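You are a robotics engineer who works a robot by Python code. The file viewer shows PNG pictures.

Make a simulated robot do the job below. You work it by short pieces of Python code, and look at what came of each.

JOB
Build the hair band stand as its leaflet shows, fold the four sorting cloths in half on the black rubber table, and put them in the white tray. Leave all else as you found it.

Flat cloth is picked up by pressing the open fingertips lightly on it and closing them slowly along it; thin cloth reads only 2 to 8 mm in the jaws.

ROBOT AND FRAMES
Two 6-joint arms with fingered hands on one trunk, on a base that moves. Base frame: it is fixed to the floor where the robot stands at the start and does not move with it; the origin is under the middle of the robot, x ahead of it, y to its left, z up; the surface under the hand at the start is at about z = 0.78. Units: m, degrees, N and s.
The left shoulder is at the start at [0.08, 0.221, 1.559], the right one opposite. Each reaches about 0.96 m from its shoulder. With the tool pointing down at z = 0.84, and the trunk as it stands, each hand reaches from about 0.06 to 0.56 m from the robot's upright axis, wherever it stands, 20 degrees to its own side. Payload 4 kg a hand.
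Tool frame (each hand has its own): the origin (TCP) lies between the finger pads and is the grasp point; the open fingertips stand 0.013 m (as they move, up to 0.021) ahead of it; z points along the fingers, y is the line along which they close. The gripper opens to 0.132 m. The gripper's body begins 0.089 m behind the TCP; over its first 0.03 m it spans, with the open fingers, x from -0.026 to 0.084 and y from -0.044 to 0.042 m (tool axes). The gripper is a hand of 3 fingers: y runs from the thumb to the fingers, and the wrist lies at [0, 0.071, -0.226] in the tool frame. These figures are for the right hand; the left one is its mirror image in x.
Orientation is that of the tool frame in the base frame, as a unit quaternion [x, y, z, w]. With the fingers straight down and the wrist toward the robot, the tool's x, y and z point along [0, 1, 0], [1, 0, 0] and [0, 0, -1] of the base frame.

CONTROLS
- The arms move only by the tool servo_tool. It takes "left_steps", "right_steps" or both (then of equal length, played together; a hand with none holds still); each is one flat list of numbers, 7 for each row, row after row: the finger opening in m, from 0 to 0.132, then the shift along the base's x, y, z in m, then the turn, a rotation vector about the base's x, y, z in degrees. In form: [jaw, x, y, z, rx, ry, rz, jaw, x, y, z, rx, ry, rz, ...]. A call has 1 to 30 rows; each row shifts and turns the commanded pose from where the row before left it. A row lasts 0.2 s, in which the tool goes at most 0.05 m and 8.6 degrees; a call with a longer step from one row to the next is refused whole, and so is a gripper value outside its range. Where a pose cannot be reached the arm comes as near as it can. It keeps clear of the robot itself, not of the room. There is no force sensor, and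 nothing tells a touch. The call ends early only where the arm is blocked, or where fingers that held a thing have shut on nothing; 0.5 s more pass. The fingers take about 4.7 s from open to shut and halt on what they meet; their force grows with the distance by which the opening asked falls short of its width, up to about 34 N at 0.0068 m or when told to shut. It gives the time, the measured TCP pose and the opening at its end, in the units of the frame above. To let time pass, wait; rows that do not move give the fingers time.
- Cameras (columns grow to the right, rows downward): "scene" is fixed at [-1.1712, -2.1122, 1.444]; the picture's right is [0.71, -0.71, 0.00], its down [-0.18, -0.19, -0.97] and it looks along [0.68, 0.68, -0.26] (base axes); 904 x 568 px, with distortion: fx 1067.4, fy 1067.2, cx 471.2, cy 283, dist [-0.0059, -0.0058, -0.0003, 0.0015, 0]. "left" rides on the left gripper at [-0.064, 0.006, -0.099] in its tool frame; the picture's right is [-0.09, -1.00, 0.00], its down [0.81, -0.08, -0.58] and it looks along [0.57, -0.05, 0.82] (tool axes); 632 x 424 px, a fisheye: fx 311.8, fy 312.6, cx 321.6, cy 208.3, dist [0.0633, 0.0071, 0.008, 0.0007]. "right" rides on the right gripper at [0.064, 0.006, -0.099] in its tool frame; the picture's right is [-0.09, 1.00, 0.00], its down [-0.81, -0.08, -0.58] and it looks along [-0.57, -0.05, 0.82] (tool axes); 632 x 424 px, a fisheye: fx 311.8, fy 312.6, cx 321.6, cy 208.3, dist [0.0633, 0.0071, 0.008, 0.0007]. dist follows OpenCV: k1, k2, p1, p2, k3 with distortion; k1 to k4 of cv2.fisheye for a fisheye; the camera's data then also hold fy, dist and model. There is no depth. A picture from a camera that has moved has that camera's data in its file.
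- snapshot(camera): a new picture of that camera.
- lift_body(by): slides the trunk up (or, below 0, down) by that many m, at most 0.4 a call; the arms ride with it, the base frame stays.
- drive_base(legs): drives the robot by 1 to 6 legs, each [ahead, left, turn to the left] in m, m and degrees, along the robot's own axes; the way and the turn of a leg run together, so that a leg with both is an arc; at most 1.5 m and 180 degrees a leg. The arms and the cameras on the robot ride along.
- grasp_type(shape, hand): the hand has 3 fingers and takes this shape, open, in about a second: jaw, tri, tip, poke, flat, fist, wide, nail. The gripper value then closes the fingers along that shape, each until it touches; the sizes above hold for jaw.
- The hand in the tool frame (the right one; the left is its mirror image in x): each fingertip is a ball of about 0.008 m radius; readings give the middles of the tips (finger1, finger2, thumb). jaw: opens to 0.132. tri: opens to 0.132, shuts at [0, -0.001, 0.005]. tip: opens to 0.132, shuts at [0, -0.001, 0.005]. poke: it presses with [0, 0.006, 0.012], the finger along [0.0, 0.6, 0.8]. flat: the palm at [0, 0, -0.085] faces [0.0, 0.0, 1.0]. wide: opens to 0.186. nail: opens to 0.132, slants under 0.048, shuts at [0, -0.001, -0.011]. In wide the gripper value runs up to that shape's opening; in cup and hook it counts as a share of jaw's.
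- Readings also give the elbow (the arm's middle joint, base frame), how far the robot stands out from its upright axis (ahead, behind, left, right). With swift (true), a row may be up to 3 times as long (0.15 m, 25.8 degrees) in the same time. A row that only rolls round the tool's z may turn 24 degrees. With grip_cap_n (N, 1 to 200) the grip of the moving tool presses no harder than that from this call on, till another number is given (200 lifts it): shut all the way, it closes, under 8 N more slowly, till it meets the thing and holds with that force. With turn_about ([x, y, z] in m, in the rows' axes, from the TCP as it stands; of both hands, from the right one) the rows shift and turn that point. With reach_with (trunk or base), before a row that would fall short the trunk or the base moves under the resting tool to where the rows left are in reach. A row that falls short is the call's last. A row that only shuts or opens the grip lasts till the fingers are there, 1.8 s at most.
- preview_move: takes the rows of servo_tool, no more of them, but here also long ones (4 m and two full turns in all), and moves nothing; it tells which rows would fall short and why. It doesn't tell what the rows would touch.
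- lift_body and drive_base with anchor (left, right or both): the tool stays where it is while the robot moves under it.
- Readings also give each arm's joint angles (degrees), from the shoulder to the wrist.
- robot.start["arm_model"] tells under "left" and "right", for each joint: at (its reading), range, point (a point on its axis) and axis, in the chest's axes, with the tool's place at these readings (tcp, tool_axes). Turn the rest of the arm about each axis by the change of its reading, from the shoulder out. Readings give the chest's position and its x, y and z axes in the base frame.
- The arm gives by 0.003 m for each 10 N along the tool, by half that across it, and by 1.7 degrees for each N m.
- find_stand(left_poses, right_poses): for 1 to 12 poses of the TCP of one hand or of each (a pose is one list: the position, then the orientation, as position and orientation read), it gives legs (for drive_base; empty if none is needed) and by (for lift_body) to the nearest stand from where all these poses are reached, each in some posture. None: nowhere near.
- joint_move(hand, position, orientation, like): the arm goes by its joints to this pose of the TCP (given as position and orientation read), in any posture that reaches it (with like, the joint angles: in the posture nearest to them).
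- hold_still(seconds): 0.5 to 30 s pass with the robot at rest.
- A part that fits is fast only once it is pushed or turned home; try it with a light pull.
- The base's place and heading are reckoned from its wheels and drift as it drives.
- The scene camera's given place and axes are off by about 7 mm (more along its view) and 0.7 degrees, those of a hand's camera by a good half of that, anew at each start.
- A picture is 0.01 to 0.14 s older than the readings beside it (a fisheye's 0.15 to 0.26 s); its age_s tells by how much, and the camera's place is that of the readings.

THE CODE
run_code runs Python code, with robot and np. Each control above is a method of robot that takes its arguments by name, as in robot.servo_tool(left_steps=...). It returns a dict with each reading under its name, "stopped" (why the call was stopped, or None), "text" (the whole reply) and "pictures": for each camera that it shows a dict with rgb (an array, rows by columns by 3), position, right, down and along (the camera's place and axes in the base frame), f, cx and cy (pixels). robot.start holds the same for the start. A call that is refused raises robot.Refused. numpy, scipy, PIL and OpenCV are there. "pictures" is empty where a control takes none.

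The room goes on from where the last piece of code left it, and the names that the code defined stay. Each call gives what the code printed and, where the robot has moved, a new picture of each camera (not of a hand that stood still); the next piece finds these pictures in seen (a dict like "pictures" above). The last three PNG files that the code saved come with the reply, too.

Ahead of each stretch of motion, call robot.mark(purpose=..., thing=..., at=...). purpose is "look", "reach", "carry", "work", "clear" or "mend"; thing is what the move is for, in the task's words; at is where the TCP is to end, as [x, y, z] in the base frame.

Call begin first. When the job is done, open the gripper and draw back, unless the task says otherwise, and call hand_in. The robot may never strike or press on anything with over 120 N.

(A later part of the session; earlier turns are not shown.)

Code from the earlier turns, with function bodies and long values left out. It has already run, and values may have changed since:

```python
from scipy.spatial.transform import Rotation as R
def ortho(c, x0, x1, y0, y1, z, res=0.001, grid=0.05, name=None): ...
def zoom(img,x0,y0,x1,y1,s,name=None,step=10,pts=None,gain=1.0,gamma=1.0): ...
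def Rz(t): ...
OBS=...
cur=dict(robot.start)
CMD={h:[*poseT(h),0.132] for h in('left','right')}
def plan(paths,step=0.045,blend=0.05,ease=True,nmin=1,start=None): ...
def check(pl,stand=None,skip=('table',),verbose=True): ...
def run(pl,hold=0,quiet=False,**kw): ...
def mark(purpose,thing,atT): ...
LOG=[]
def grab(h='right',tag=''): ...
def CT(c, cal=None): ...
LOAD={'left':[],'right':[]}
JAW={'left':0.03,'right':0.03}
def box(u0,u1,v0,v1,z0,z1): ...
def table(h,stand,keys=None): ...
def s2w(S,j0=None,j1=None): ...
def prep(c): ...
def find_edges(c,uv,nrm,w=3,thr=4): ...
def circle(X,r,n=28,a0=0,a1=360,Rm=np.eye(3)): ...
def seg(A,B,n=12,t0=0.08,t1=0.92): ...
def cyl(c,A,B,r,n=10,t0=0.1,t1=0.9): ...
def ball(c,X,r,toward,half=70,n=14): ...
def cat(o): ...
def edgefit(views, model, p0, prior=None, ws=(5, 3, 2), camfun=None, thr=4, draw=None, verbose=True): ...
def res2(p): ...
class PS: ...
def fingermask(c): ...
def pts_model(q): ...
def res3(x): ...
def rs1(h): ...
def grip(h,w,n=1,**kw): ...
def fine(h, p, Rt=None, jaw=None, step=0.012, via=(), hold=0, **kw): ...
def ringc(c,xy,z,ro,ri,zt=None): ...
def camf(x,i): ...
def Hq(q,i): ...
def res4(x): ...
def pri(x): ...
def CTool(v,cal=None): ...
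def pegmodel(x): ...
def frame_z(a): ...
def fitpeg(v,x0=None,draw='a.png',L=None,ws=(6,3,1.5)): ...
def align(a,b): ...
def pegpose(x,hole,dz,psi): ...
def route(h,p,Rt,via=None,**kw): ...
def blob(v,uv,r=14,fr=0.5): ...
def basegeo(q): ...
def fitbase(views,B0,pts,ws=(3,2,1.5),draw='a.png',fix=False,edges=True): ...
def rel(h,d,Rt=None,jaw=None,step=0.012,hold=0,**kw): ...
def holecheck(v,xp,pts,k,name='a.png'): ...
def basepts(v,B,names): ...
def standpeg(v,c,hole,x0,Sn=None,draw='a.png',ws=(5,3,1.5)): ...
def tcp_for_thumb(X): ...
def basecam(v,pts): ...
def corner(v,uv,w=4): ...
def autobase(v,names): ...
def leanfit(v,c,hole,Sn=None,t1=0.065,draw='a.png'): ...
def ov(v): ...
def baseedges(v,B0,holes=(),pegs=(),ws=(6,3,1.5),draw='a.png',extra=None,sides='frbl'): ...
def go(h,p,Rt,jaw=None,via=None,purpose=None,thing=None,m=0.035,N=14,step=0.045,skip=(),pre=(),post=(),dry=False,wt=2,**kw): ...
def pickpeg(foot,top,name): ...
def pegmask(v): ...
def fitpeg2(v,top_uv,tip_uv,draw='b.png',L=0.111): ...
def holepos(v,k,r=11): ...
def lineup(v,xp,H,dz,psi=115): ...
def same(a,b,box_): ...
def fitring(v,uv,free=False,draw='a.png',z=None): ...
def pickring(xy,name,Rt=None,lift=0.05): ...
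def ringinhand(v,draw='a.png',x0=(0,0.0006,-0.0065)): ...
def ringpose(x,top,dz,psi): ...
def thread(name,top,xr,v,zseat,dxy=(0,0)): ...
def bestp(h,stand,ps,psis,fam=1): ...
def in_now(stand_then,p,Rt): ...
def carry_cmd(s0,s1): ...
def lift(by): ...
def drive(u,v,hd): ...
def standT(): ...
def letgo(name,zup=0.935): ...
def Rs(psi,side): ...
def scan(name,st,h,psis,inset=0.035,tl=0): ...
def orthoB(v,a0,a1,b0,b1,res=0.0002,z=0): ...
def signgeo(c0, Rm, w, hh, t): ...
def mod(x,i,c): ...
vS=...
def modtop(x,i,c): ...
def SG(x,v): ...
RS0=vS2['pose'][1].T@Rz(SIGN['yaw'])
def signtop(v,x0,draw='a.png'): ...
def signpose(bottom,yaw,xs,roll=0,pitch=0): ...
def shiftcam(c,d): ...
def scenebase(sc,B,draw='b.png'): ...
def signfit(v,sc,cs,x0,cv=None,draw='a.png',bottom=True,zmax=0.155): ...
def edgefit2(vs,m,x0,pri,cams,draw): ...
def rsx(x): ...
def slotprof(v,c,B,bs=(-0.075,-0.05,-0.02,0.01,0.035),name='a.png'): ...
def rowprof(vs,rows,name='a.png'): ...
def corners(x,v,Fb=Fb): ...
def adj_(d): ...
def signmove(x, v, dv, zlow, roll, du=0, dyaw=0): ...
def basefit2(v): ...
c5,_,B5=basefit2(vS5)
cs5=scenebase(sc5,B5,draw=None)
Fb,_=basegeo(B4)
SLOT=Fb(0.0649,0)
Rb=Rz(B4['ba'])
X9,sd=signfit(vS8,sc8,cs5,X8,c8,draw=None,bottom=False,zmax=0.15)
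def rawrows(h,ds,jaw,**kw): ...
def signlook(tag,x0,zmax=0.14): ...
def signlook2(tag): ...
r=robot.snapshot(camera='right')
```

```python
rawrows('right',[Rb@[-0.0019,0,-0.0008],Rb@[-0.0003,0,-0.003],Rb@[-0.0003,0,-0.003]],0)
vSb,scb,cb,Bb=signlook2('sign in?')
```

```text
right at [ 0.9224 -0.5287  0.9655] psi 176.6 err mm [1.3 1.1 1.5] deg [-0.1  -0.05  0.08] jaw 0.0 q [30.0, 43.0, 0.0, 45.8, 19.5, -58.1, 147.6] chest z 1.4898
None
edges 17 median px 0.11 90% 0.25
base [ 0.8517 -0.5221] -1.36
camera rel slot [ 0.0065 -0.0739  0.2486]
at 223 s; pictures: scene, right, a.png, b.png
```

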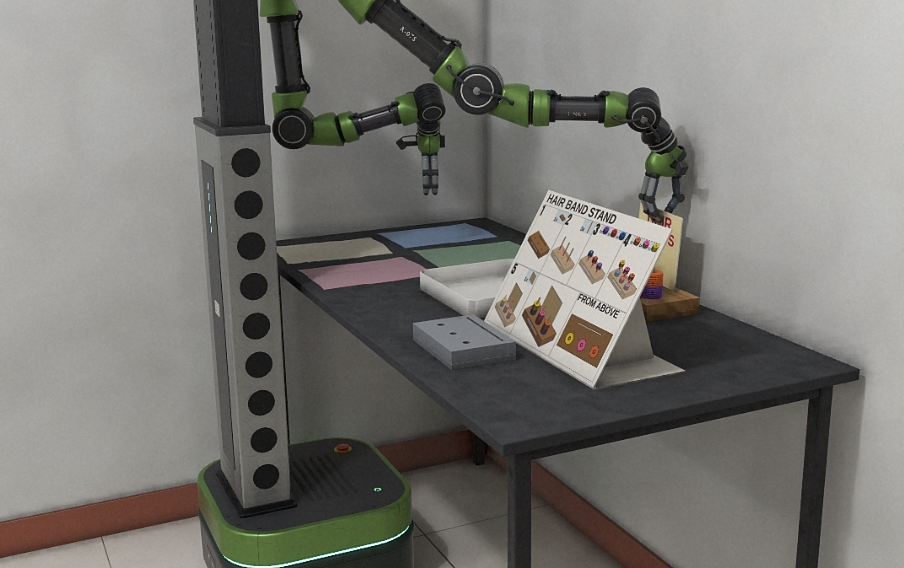

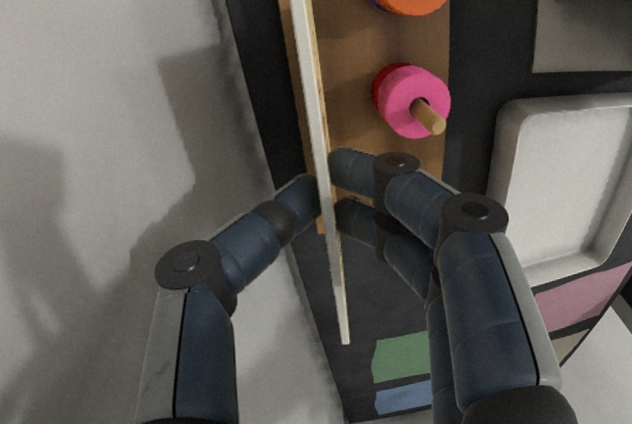

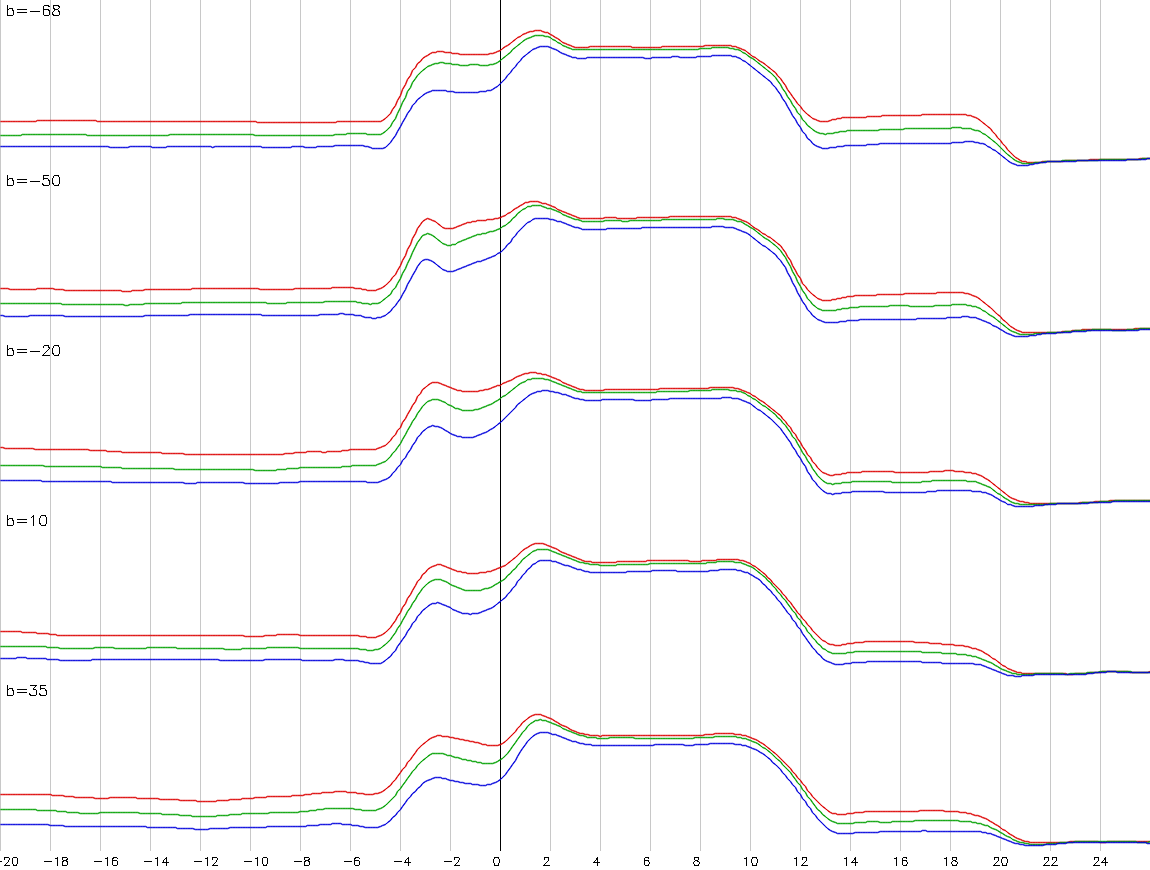

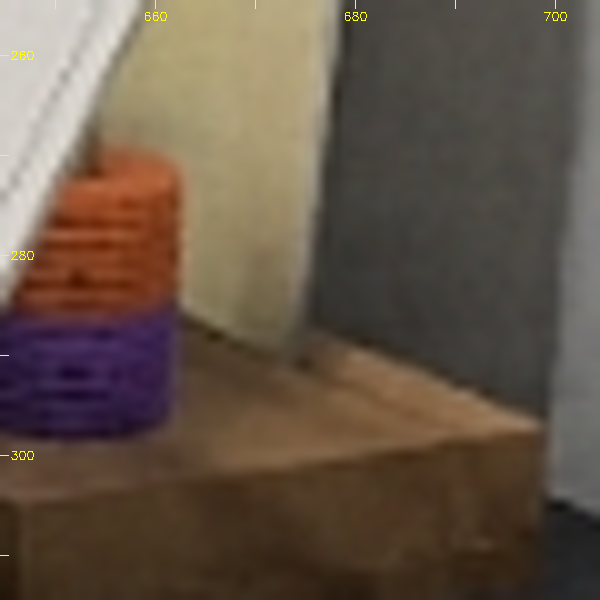

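```python
mark('mend','sign',SLOT+[0,0,0.15])
rawrows('right',[Rb@[0,0,0.004],Rb@[0.0005,0,0.002],Rb@[0.0005,0,0.0005],[0,0,0],[0,0,0]],0)
vSb,scb,cb,Bb=signlook2('sign hover5')
```

```text
right at [ 0.9224 -0.5302  0.9695] psi 176.6 err mm [ 0.3 -0.4 -1. ] deg [-0.03  0.05  0.08] jaw 0.0 q [30.1, 42.9, 0.0, 47.0, 19.3, -59.1, 148.0] chest z 1.4897
None
edges 17 median px 0.12 90% 0.29
base [ 0.8517 -0.5221] -1.4
camera rel slot [ 0.0066 -0.0754  0.2525]
at 224 s; pictures: scene, right, a.png, b.png
```

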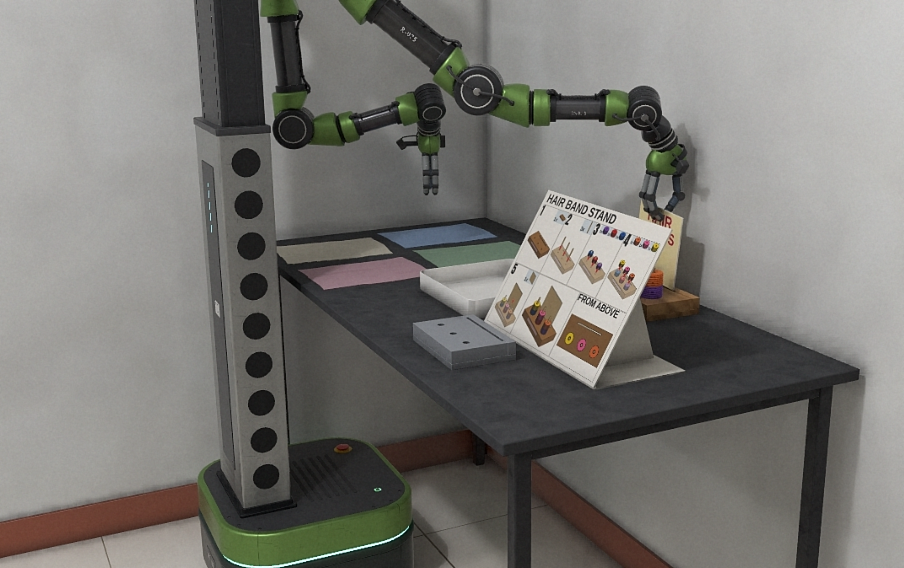

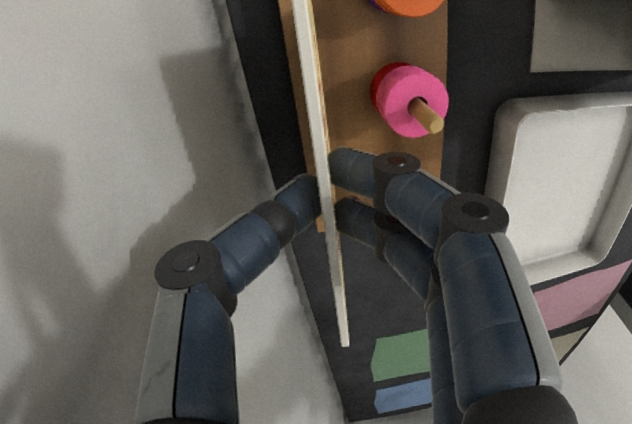

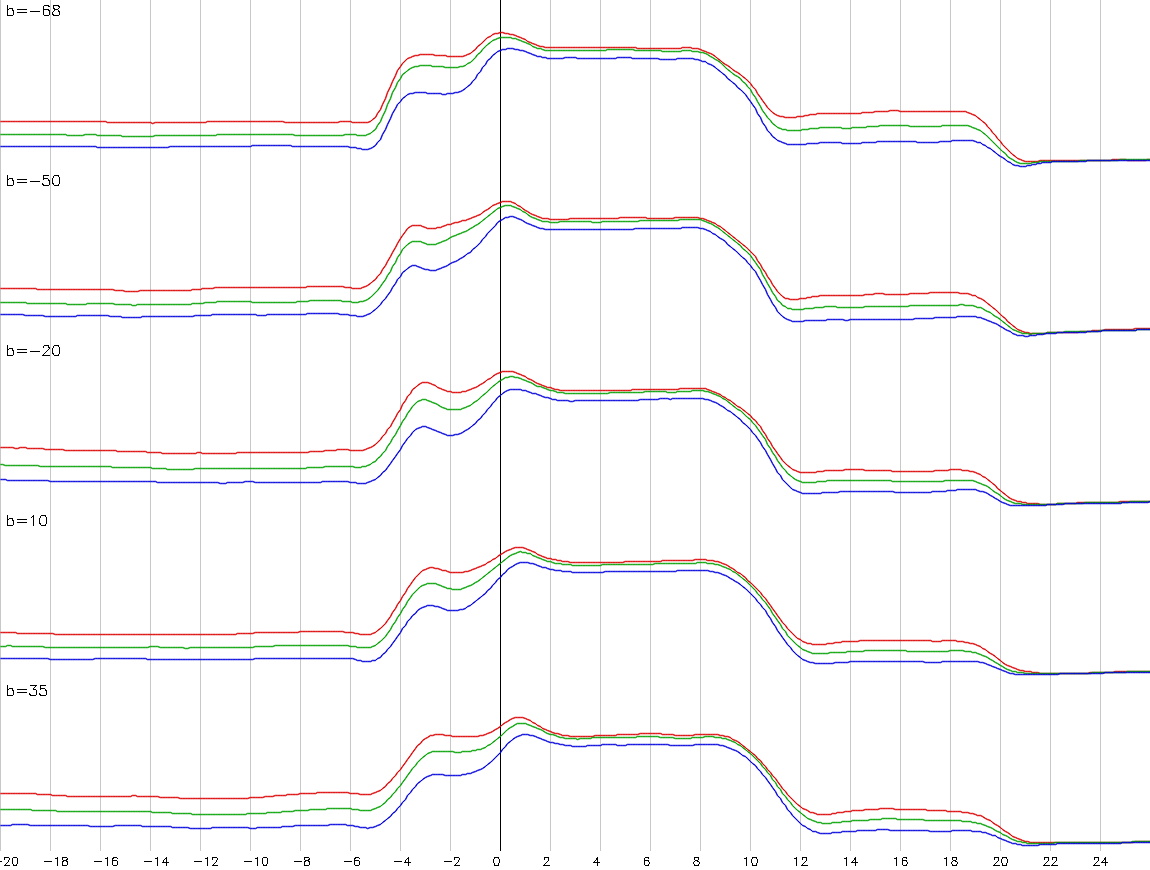

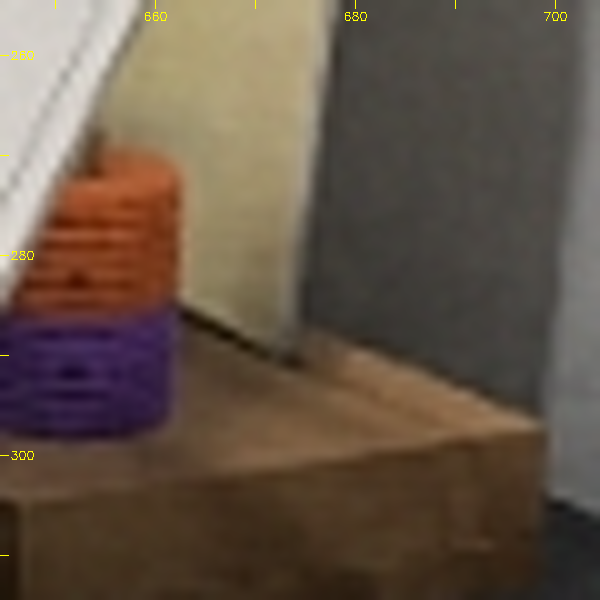

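```python
mark('carry','sign',SLOT+[0,0,0.12])
rawrows('right',[Rb@[0.0019,0,-0.0005],[0,0,0],[0,0,0]],0)
vSb,scb,cb,Bb=signlook2('sign hover6')
```

```text
right at [ 0.9244 -0.5305  0.9689] psi 176.6 err mm [ 0.4 -0.6 -1.1] deg [-0.01 -0.12  0.08] jaw 0.0 q [30.0, 43.3, 0.0, 46.0, 19.4, -58.6, 147.9] chest z 1.4897
None
edges 16 median px 0.20 90% 0.39
base [ 0.8517 -0.5221] -1.58
camera rel slot [ 0.0085 -0.0754  0.2518]
at 225 s; pictures: scene, a.png, b.png
```

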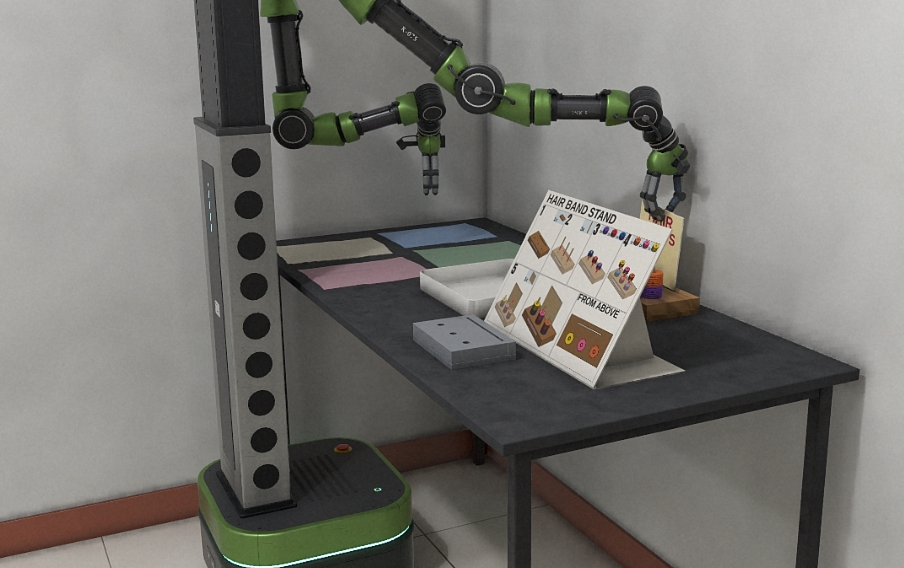

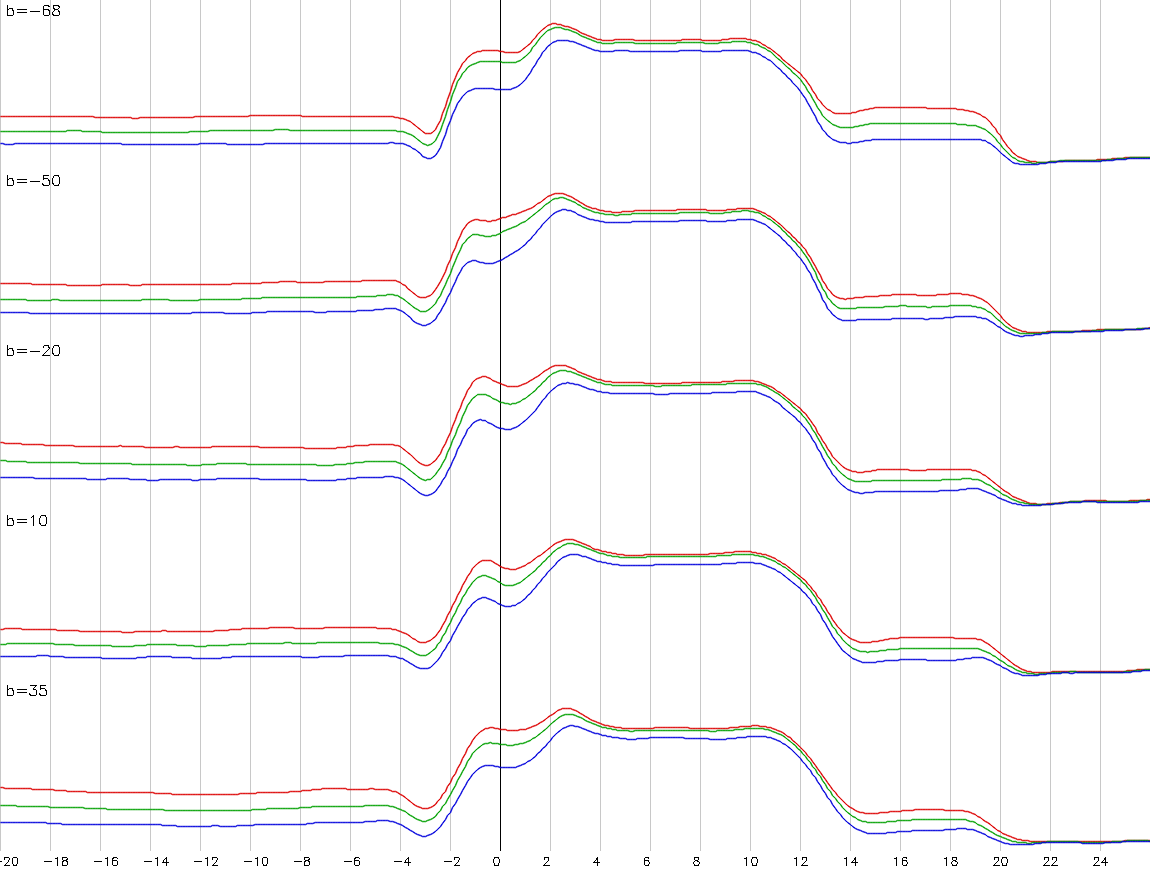

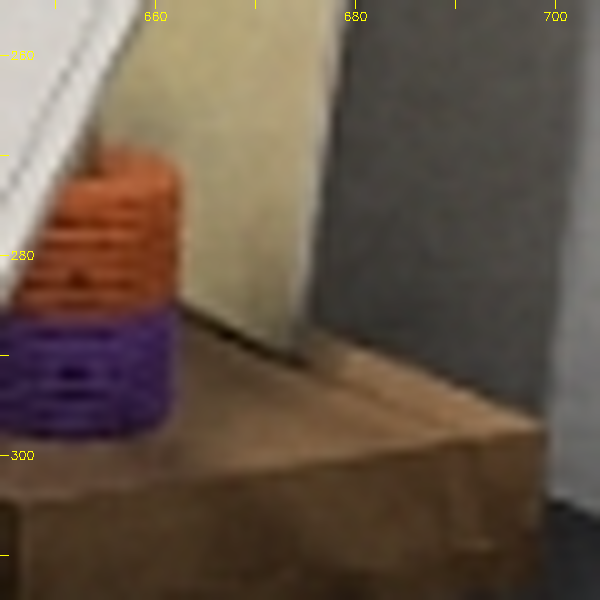

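```python
rawrows('right',[Rb@[-0.0003,0,-0.001],[0,0,-0.0015],[0,0,-0.002],[0,0,-0.002],[0,0,-0.001],[0,0,0]],0)
vSb,scb,cb,Bb=signlook2('sign in2')
cs=scenebase(scb,Bb,draw=None)
def signfit3(v,sc,cs,x0,cv,B,draw='c.png',zmax=0.135):
    vv=dict(v); vv['mask']=np.zeros(v['rgb'].shape[:2],bool)
    def m(x,i,c):
        F,_=SG(x,v)
        if i==0: return cat([seg(F(1,1,0),F(1,0.45,0),14),seg(F(1,-0.25,0),F(1,-0.6,0),14),seg(F(-1,1,0),F(1,1,0),5,0.3,0.7),seg(F(-1,-0.8,0.15),F(-1,0.35,0.15),24)])
        return cat([seg(F(1,-1,0.004),F(1,-1,zmax),30),seg(F(1,-0.4,0),F(1,-0.95,0),12),seg(F(-1,1,0.003),F(-1,1,0.025),6)])
    def pri(x):
        F,Rm=SG(x,v); p,Rt=v['pose']; t=np.array([0,-0.001,0.0045]); return np.r_[(p+Rt@t-F(0,0,0))@Rm[:,0]/0.001,(x[:3]-x0[:3])/0.01,(x[3:6]-x0[3:6])/0.1]
    x,sd=edgefit([vv,sc],m,x0[:6],prior=pri,camfun=lambda x,i:(cv,cs)[i],ws=(3,2,1.5,1.5),draw=draw,thr=3); x=np.r_[x,0.16]
    print(x,np.degrees(x[3:6])); print('corners mm',corners(x,v,basegeo(B)[0])*1000); F,Rm=SG(x,v); print('euler',R.from_matrix(Rz(B['ba']).T@Rm).as_euler('xyz',degrees=True)); return x
x0=X9.copy(); x0[3]=np.radians(2.2); x0[1]=0.0002
X11=signfit3(vSb,scb,cs5,x0,cb,B5)
```

```text
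right at [ 0.9241 -0.5304  0.9613] psi 176.6 err mm [ 0.4 -0.5 -1.2] deg [ 0.06 -0.02  0.07] jaw 0.0 q [30.0, 43.6, 0.0, 44.3, 19.7, -57.2, 147.3] chest z 1.4897
None
edges 16 median px 0.17 90% 0.35
base [ 0.8515 -0.5221] -1.46
camera rel slot [ 0.0084 -0.0753  0.2443]
edges 62 median px 0.16 90% 0.42
scene offset [ 0.3139 -0.8536] [0.144  0.0839]
edges 105 median px 0.11 90% 0.29
[ 0.002   0.0003 -0.0135  0.0264  0.0479 -0.0217  0.16  ] [ 1.5108  2.7419 -1.2453]
corners mm [[-0.5469  4.8749 -7.3094]
 [ 1.3835  4.3027  6.0596]]
euler [ 4.7993  2.9268 -0.4482]
at 226 s; pictures: scene, right, a.png, b.png, c.png
```

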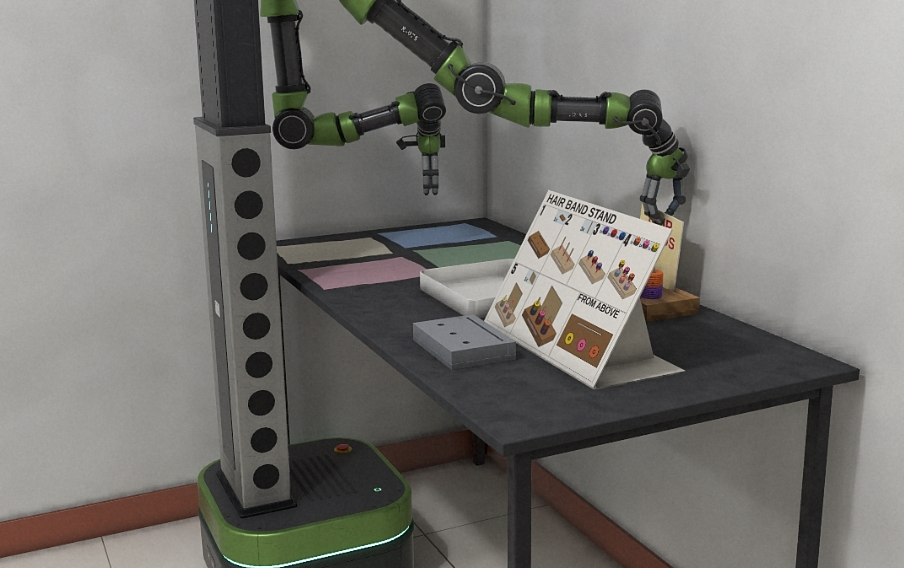

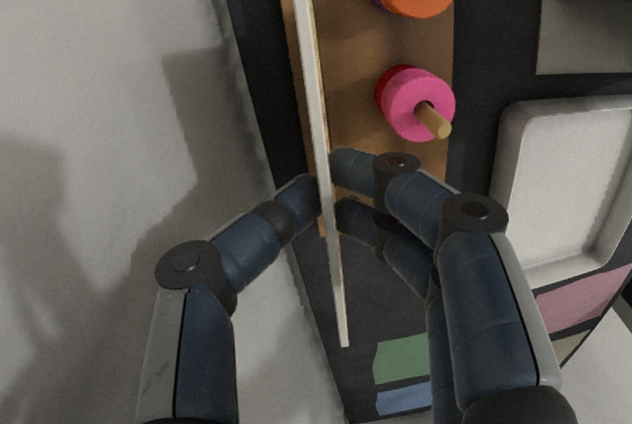

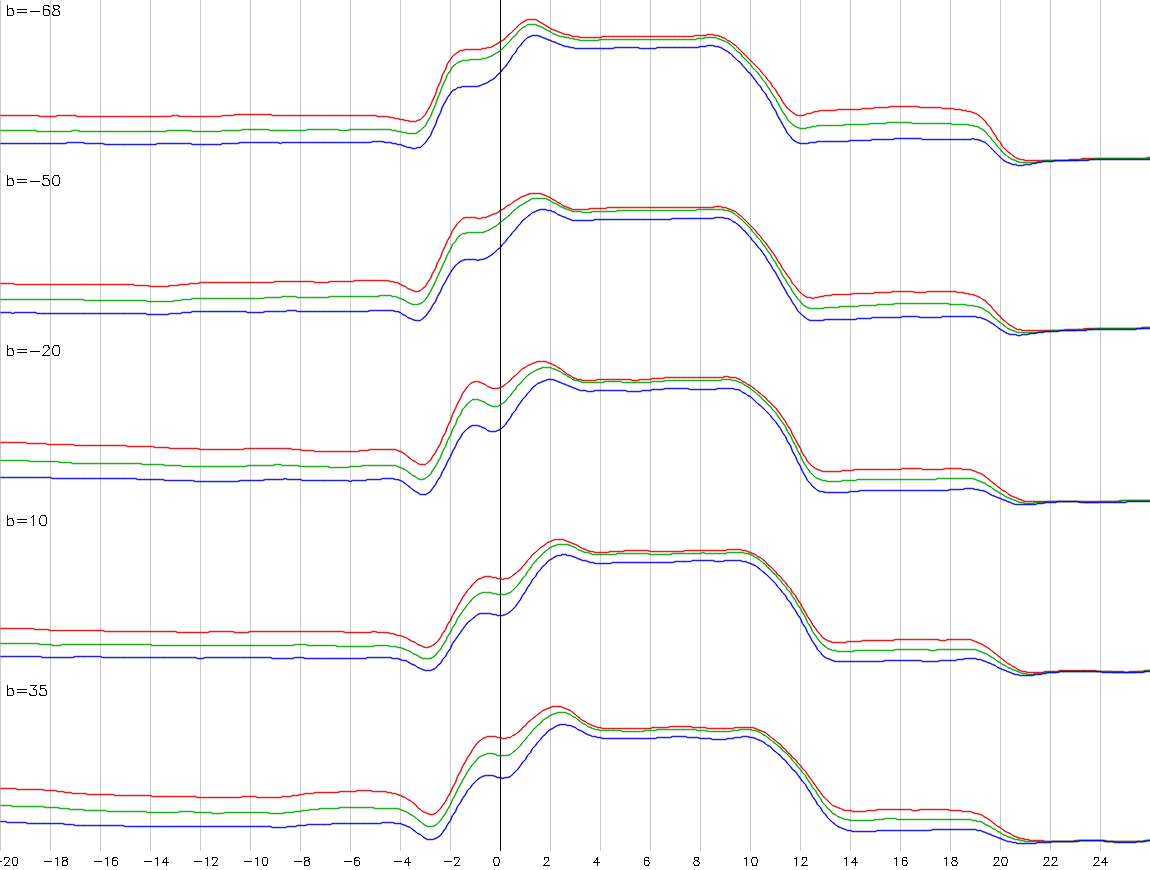

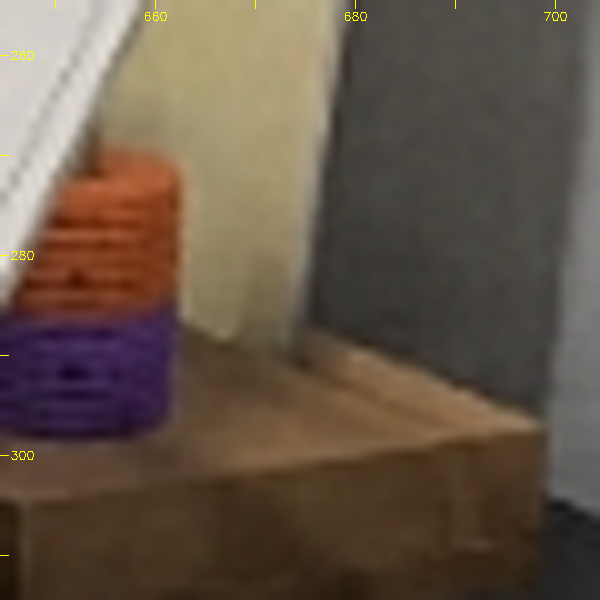

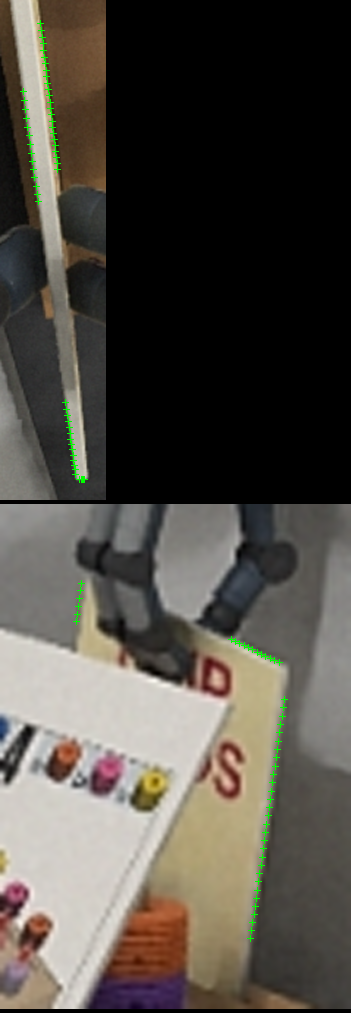

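```python
def signto(x,v,corner,eul):
    # commanded pose that puts the right bottom corner at 'corner' (rel. slot, base axes) with the sign's euler angles eul
    pm,Rm_=v['pose']; Rin=R.from_rotvec(x[3:6]).as_matrix()@RS0; Rw=Rb@R.from_euler('xyz',eul,degrees=True).as_matrix(); Rt=Rw@Rin.T
    pt=Fb(0.0649,-0.08)+Rb@np.array(corner)-Rt@(x[:3]+Rin@[0,-0.08,-0.16])
    return v['cmd'][0]+(pt-pm),Rt@Rm_.T@v['cmd'][1]
print(corners(X11,vSb,Fb)*1000)
w=[signto(X11,vSb,[-0.0002,-0.0003,-0.0065],[4.0,1.2,0.2]),signto(X11,vSb,[-0.0002,-0.0003,-0.008],[1.5,0.6,0.2]),signto(X11,vSb,[0,0,-0.013],[0,0.3,0.1])]
for p,Rt in w: print(p-CMD['right'][0])
pl=plan({'right':w},step=0.005,blend=0.001); check(pl); run(pl,hold=1)
vSc,scc,cc,Bc=signlook2('sign level')
x0=X11.copy(); X12=signfit3(vSc,scc,cs5,x0,cc,B5,zmax=0.13)
```

```text
[[-0.5824  4.964  -7.3094]
 [ 1.4326  4.3917  6.0596]]
[-0.0051 -0.0029  0.    ]
[-0.0066  0.0037 -0.0047]
[-0.007   0.0078 -0.0118]
right 9 rows; wall 0.020@0 base -0.020@9 bp3 0.054@7 bp2 0.055@6 bp1 0.053@7 r1 0.036@6 r2 0.036@6 r3 0.036@7 joint 24.294@9 reach 0.029@0 sing 55.455@9 | max dq 2.0 end [  29.   37.    0.   54.   16.  -55. -148.]
right at [ 0.917  -0.5223  0.9497] psi 177.0 err mm [ 0.3 -0.3 -1. ] deg [0.12 0.08 0.01] jaw 0.0 q [28.7, 37.2, 0.0, 53.4, 16.7, -55.3, 147.5] chest z 1.4897
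edges 32 median px 0.11 90% 0.30
base [ 0.8513 -0.5229] -1.39
camera rel slot [-0.0024 -0.0587  0.2383]
edges 103 median px 0.09 90% 0.30
[ 0.0018  0.0005 -0.0135  0.0314  0.0417 -0.015   0.16  ] [ 1.801   2.39   -0.8614]
corners mm [[ -0.1651   1.4633 -13.3205]
 [  0.6737   1.4567 -12.1939]]
euler [ 0.4034  0.0777 -0.2998]
at 228 s; pictures: scene, right, a.png, b.png, c.png
```

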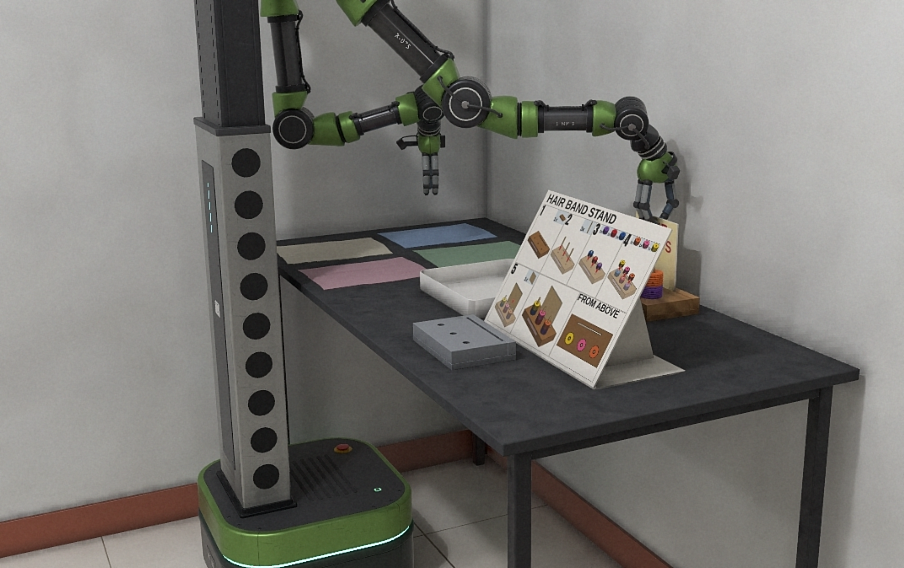

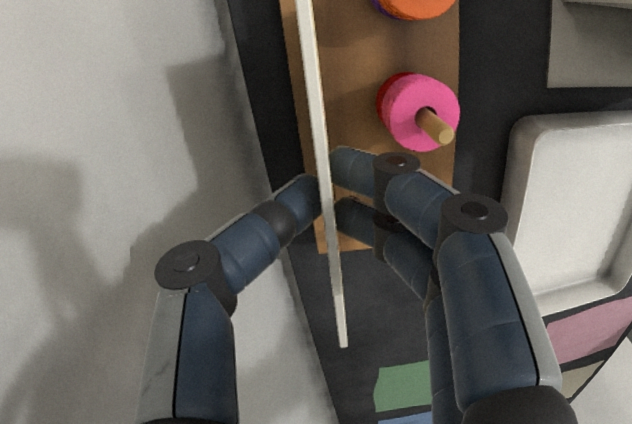

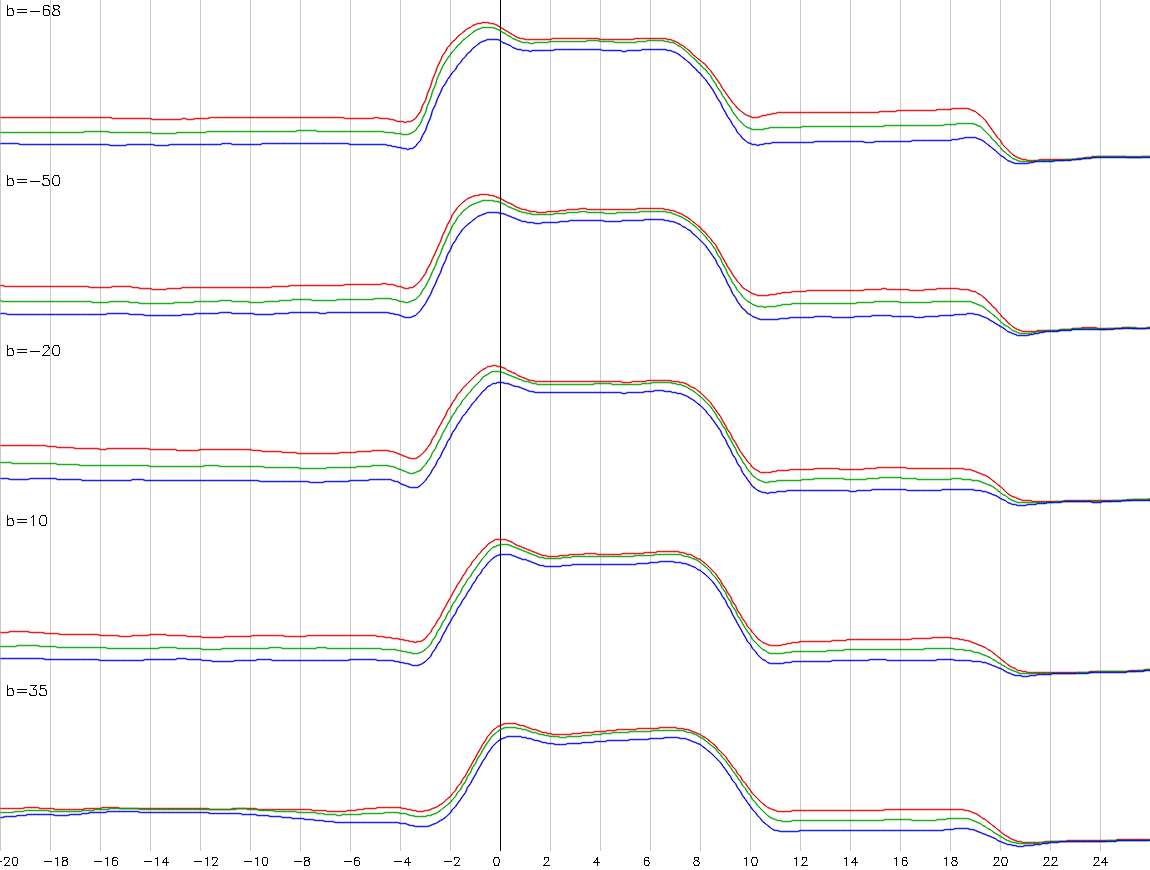

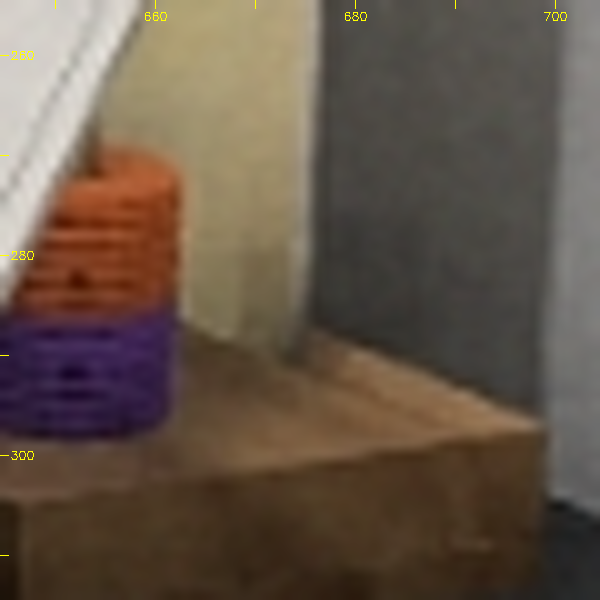

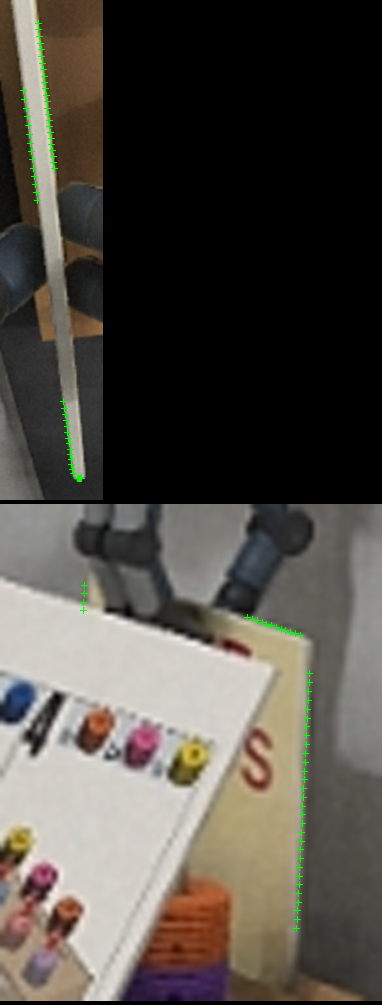

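```python
mark('work','sign',SLOT+[0,0,0.119])
rawrows('right',[[0,0,-0.004],[0,0,-0.004],[0,0,-0.003],[0,0,-0.002],[0,0,-0.0015],[0,0,0]],0)
vSd,scd,cd,Bd=signlook2('sign home')
X13=signfit3(vSd,scd,cs5,X12,cd,B5,zmax=0.12)
```

```text
right at [ 0.9176 -0.5227  0.9384] psi 177.0 err mm [ 0.8 -0.6  2.2] deg [ 0.15 -0.08  0.02] jaw 0.0 q [28.7, 37.7, 0.0, 50.3, 17.3, -52.8, 146.5] chest z 1.4898
None
edges 31 median px 0.09 90% 0.31
base [ 0.8514 -0.5229] -1.45
camera rel slot [-0.0022 -0.0589  0.2265]
edges 99 median px 0.09 90% 0.24
[ 0.0015  0.0002 -0.0134  0.022   0.0487 -0.0166  0.16  ] [ 1.2626  2.7901 -0.9504]
corners mm [[ -0.415    0.406  -24.2113]
 [  0.2675   0.4042 -24.1044]]
euler [ 0.0383  0.4664 -0.2441]
at 230 s; pictures: scene, right, a.png, b.png, c.png
```

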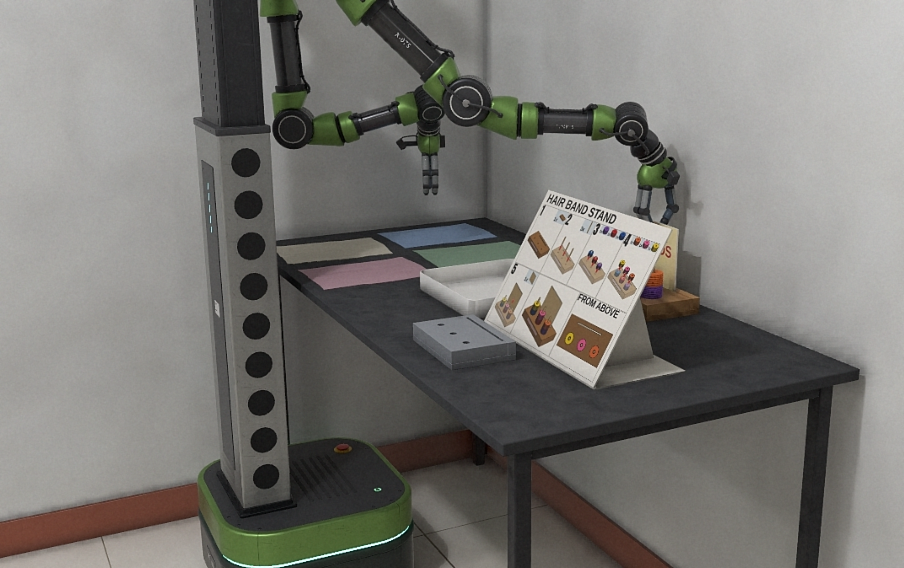

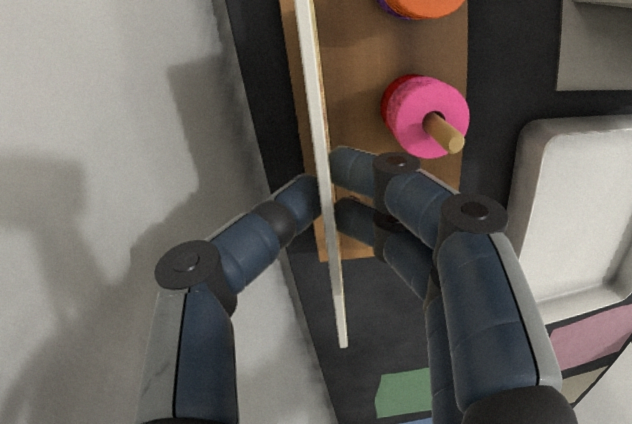

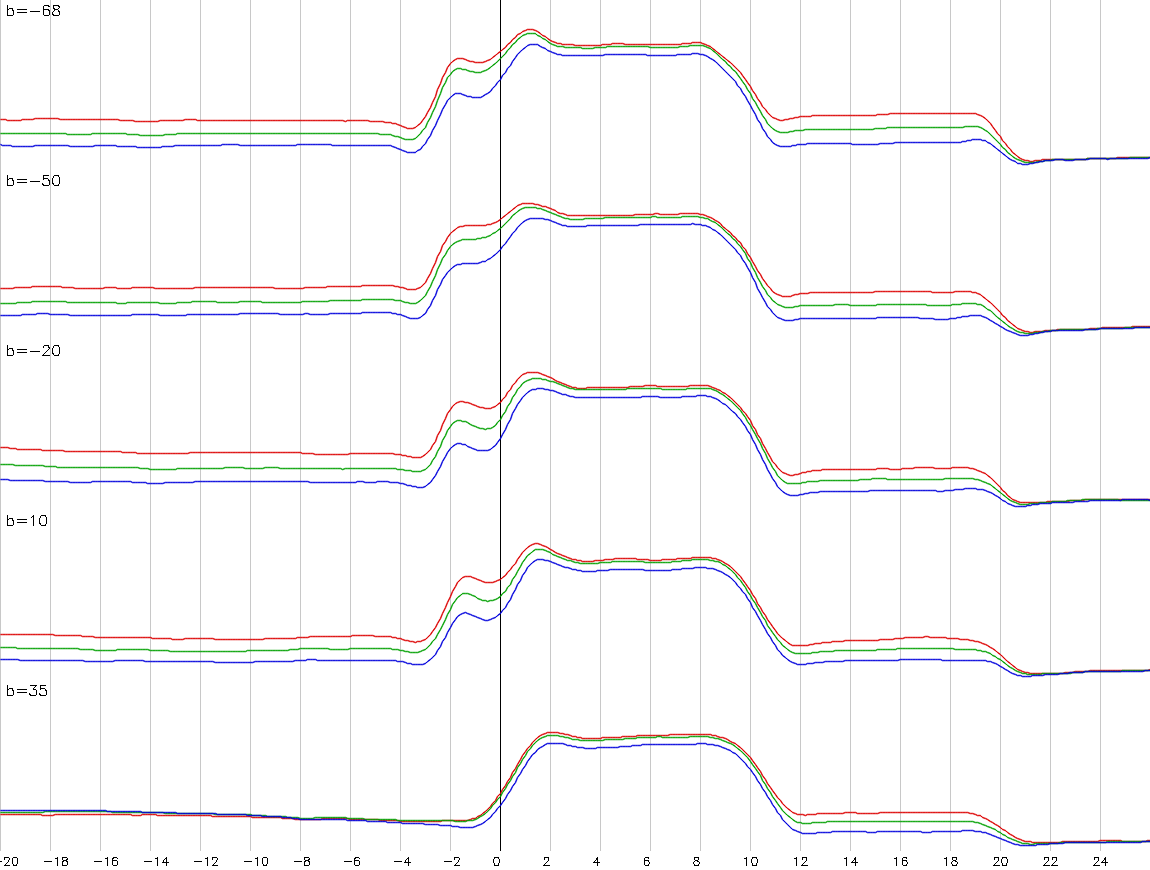

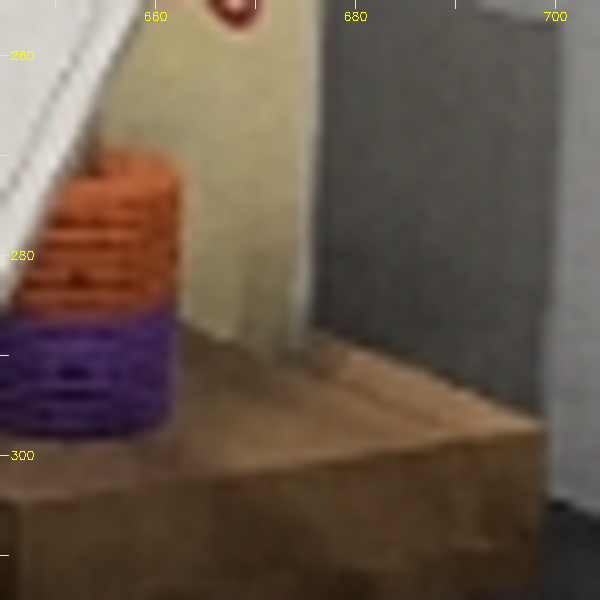

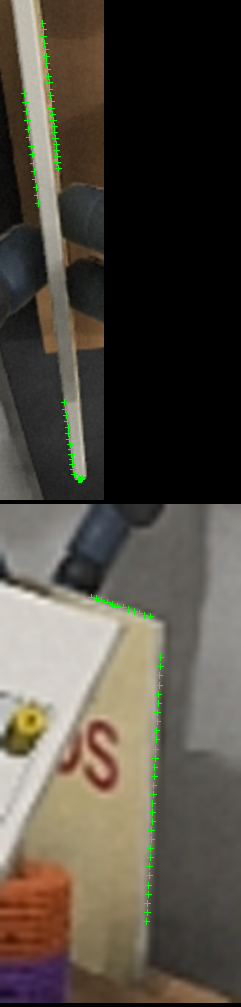

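```python
p0=CMD['right'][0].copy(); mark('clear','sign',p0+[0,0,0.065])
rawrows('right',[[0,0,0.002]],0.006); grip('right',0.022)
pl=plan({'right':[(CMD['right'][0]+[0,0,0.035],None,0.022),(CMD['right'][0]+[-0.006,0,0.063],None,0.024)]},step=0.025,blend=0.005); run(pl)
LOAD['right']=[]; JAW['right']=0.035
OBS['sign2']=(SLOT+[0,0,0.068],Rb,np.array([0.006,0.081,0.069]))
vSe=grab('right','sign done'); sce=grab('scene','sign done'); zoom(sce,600,170,720,330,5,'b.png',step=20)
```

```text
right at [ 0.917  -0.5231  0.9368] psi 177.0 err mm [ 0.2 -1.1 -1.4] deg [0.28 0.11 0.01] jaw 0.005 q [28.7, 37.6, 0.0, 50.5, 17.3, -53.0, 146.5] chest z 1.4897
None
grip 0.0203 [[0.0121, 0.0186, 0.0067], [-0.0117, 0.019, 0.0064], [0.0004, -0.0199, 0.0045]] None [ 0.9169 -0.523   0.937 ]
right at [ 0.9108 -0.5232  1.0003] psi 177.0 err mm [ 0.  -1.2 -0.9] deg [ 0.15 -0.08  0.02] jaw 0.0221 q [29.0, 35.8, 0.0, 64.0, 15.5, -64.3, 150.0] chest z 1.4897
at 233 s; pictures: scene, right, b.png
```

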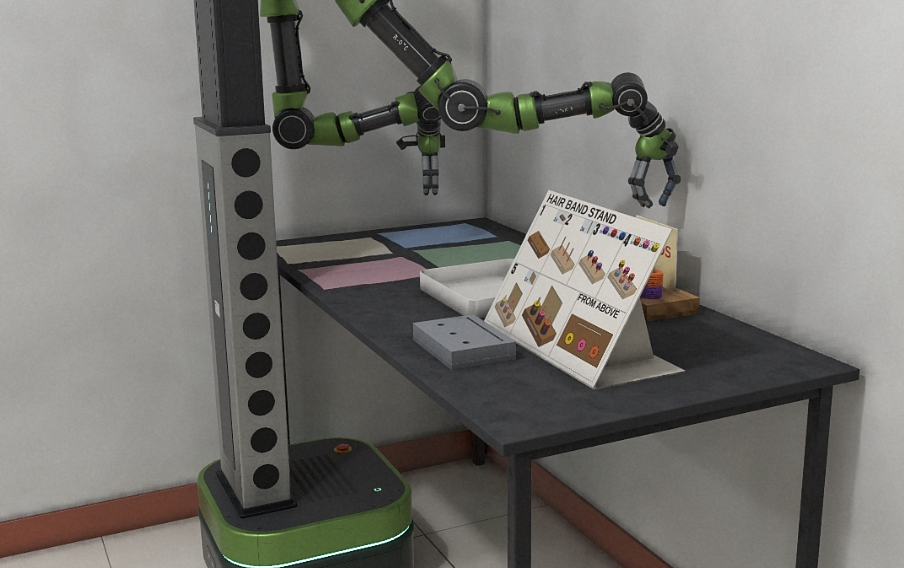

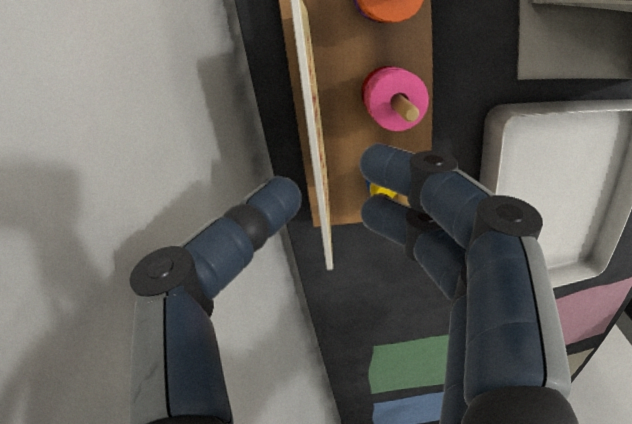

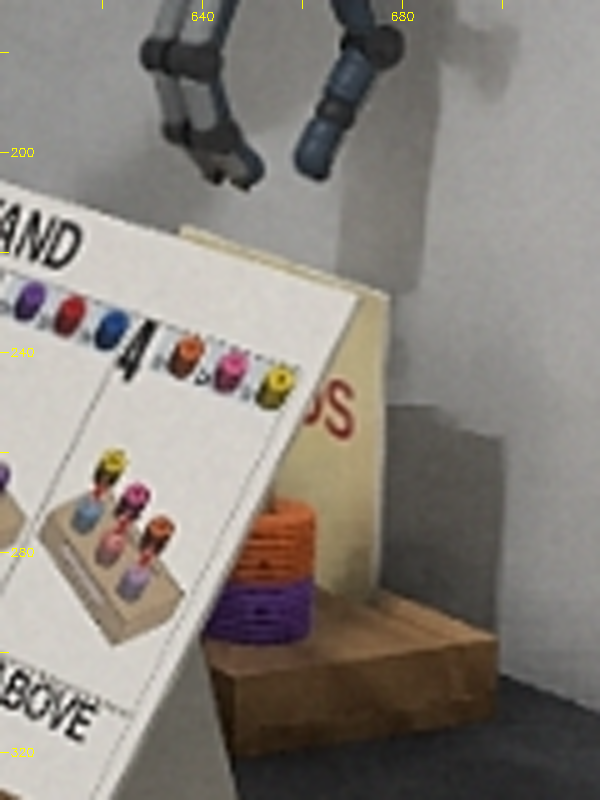

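```python
vL=grab('left','cloths')
ortho(CT(vL),0.45,1.0,-0.2,0.46,0.781,res=0.0007,name='a.png')
ortho(CT(vSe),0.4,1.0,-0.56,0.2,0.781,res=0.0008,name='b.png')
ortho(CT(vS),0.25,0.8,-0.56,0.2,0.781,res=0.0008,name='c.png')
```

```text
at 233 s; pictures: a.png, b.png, c.png
```

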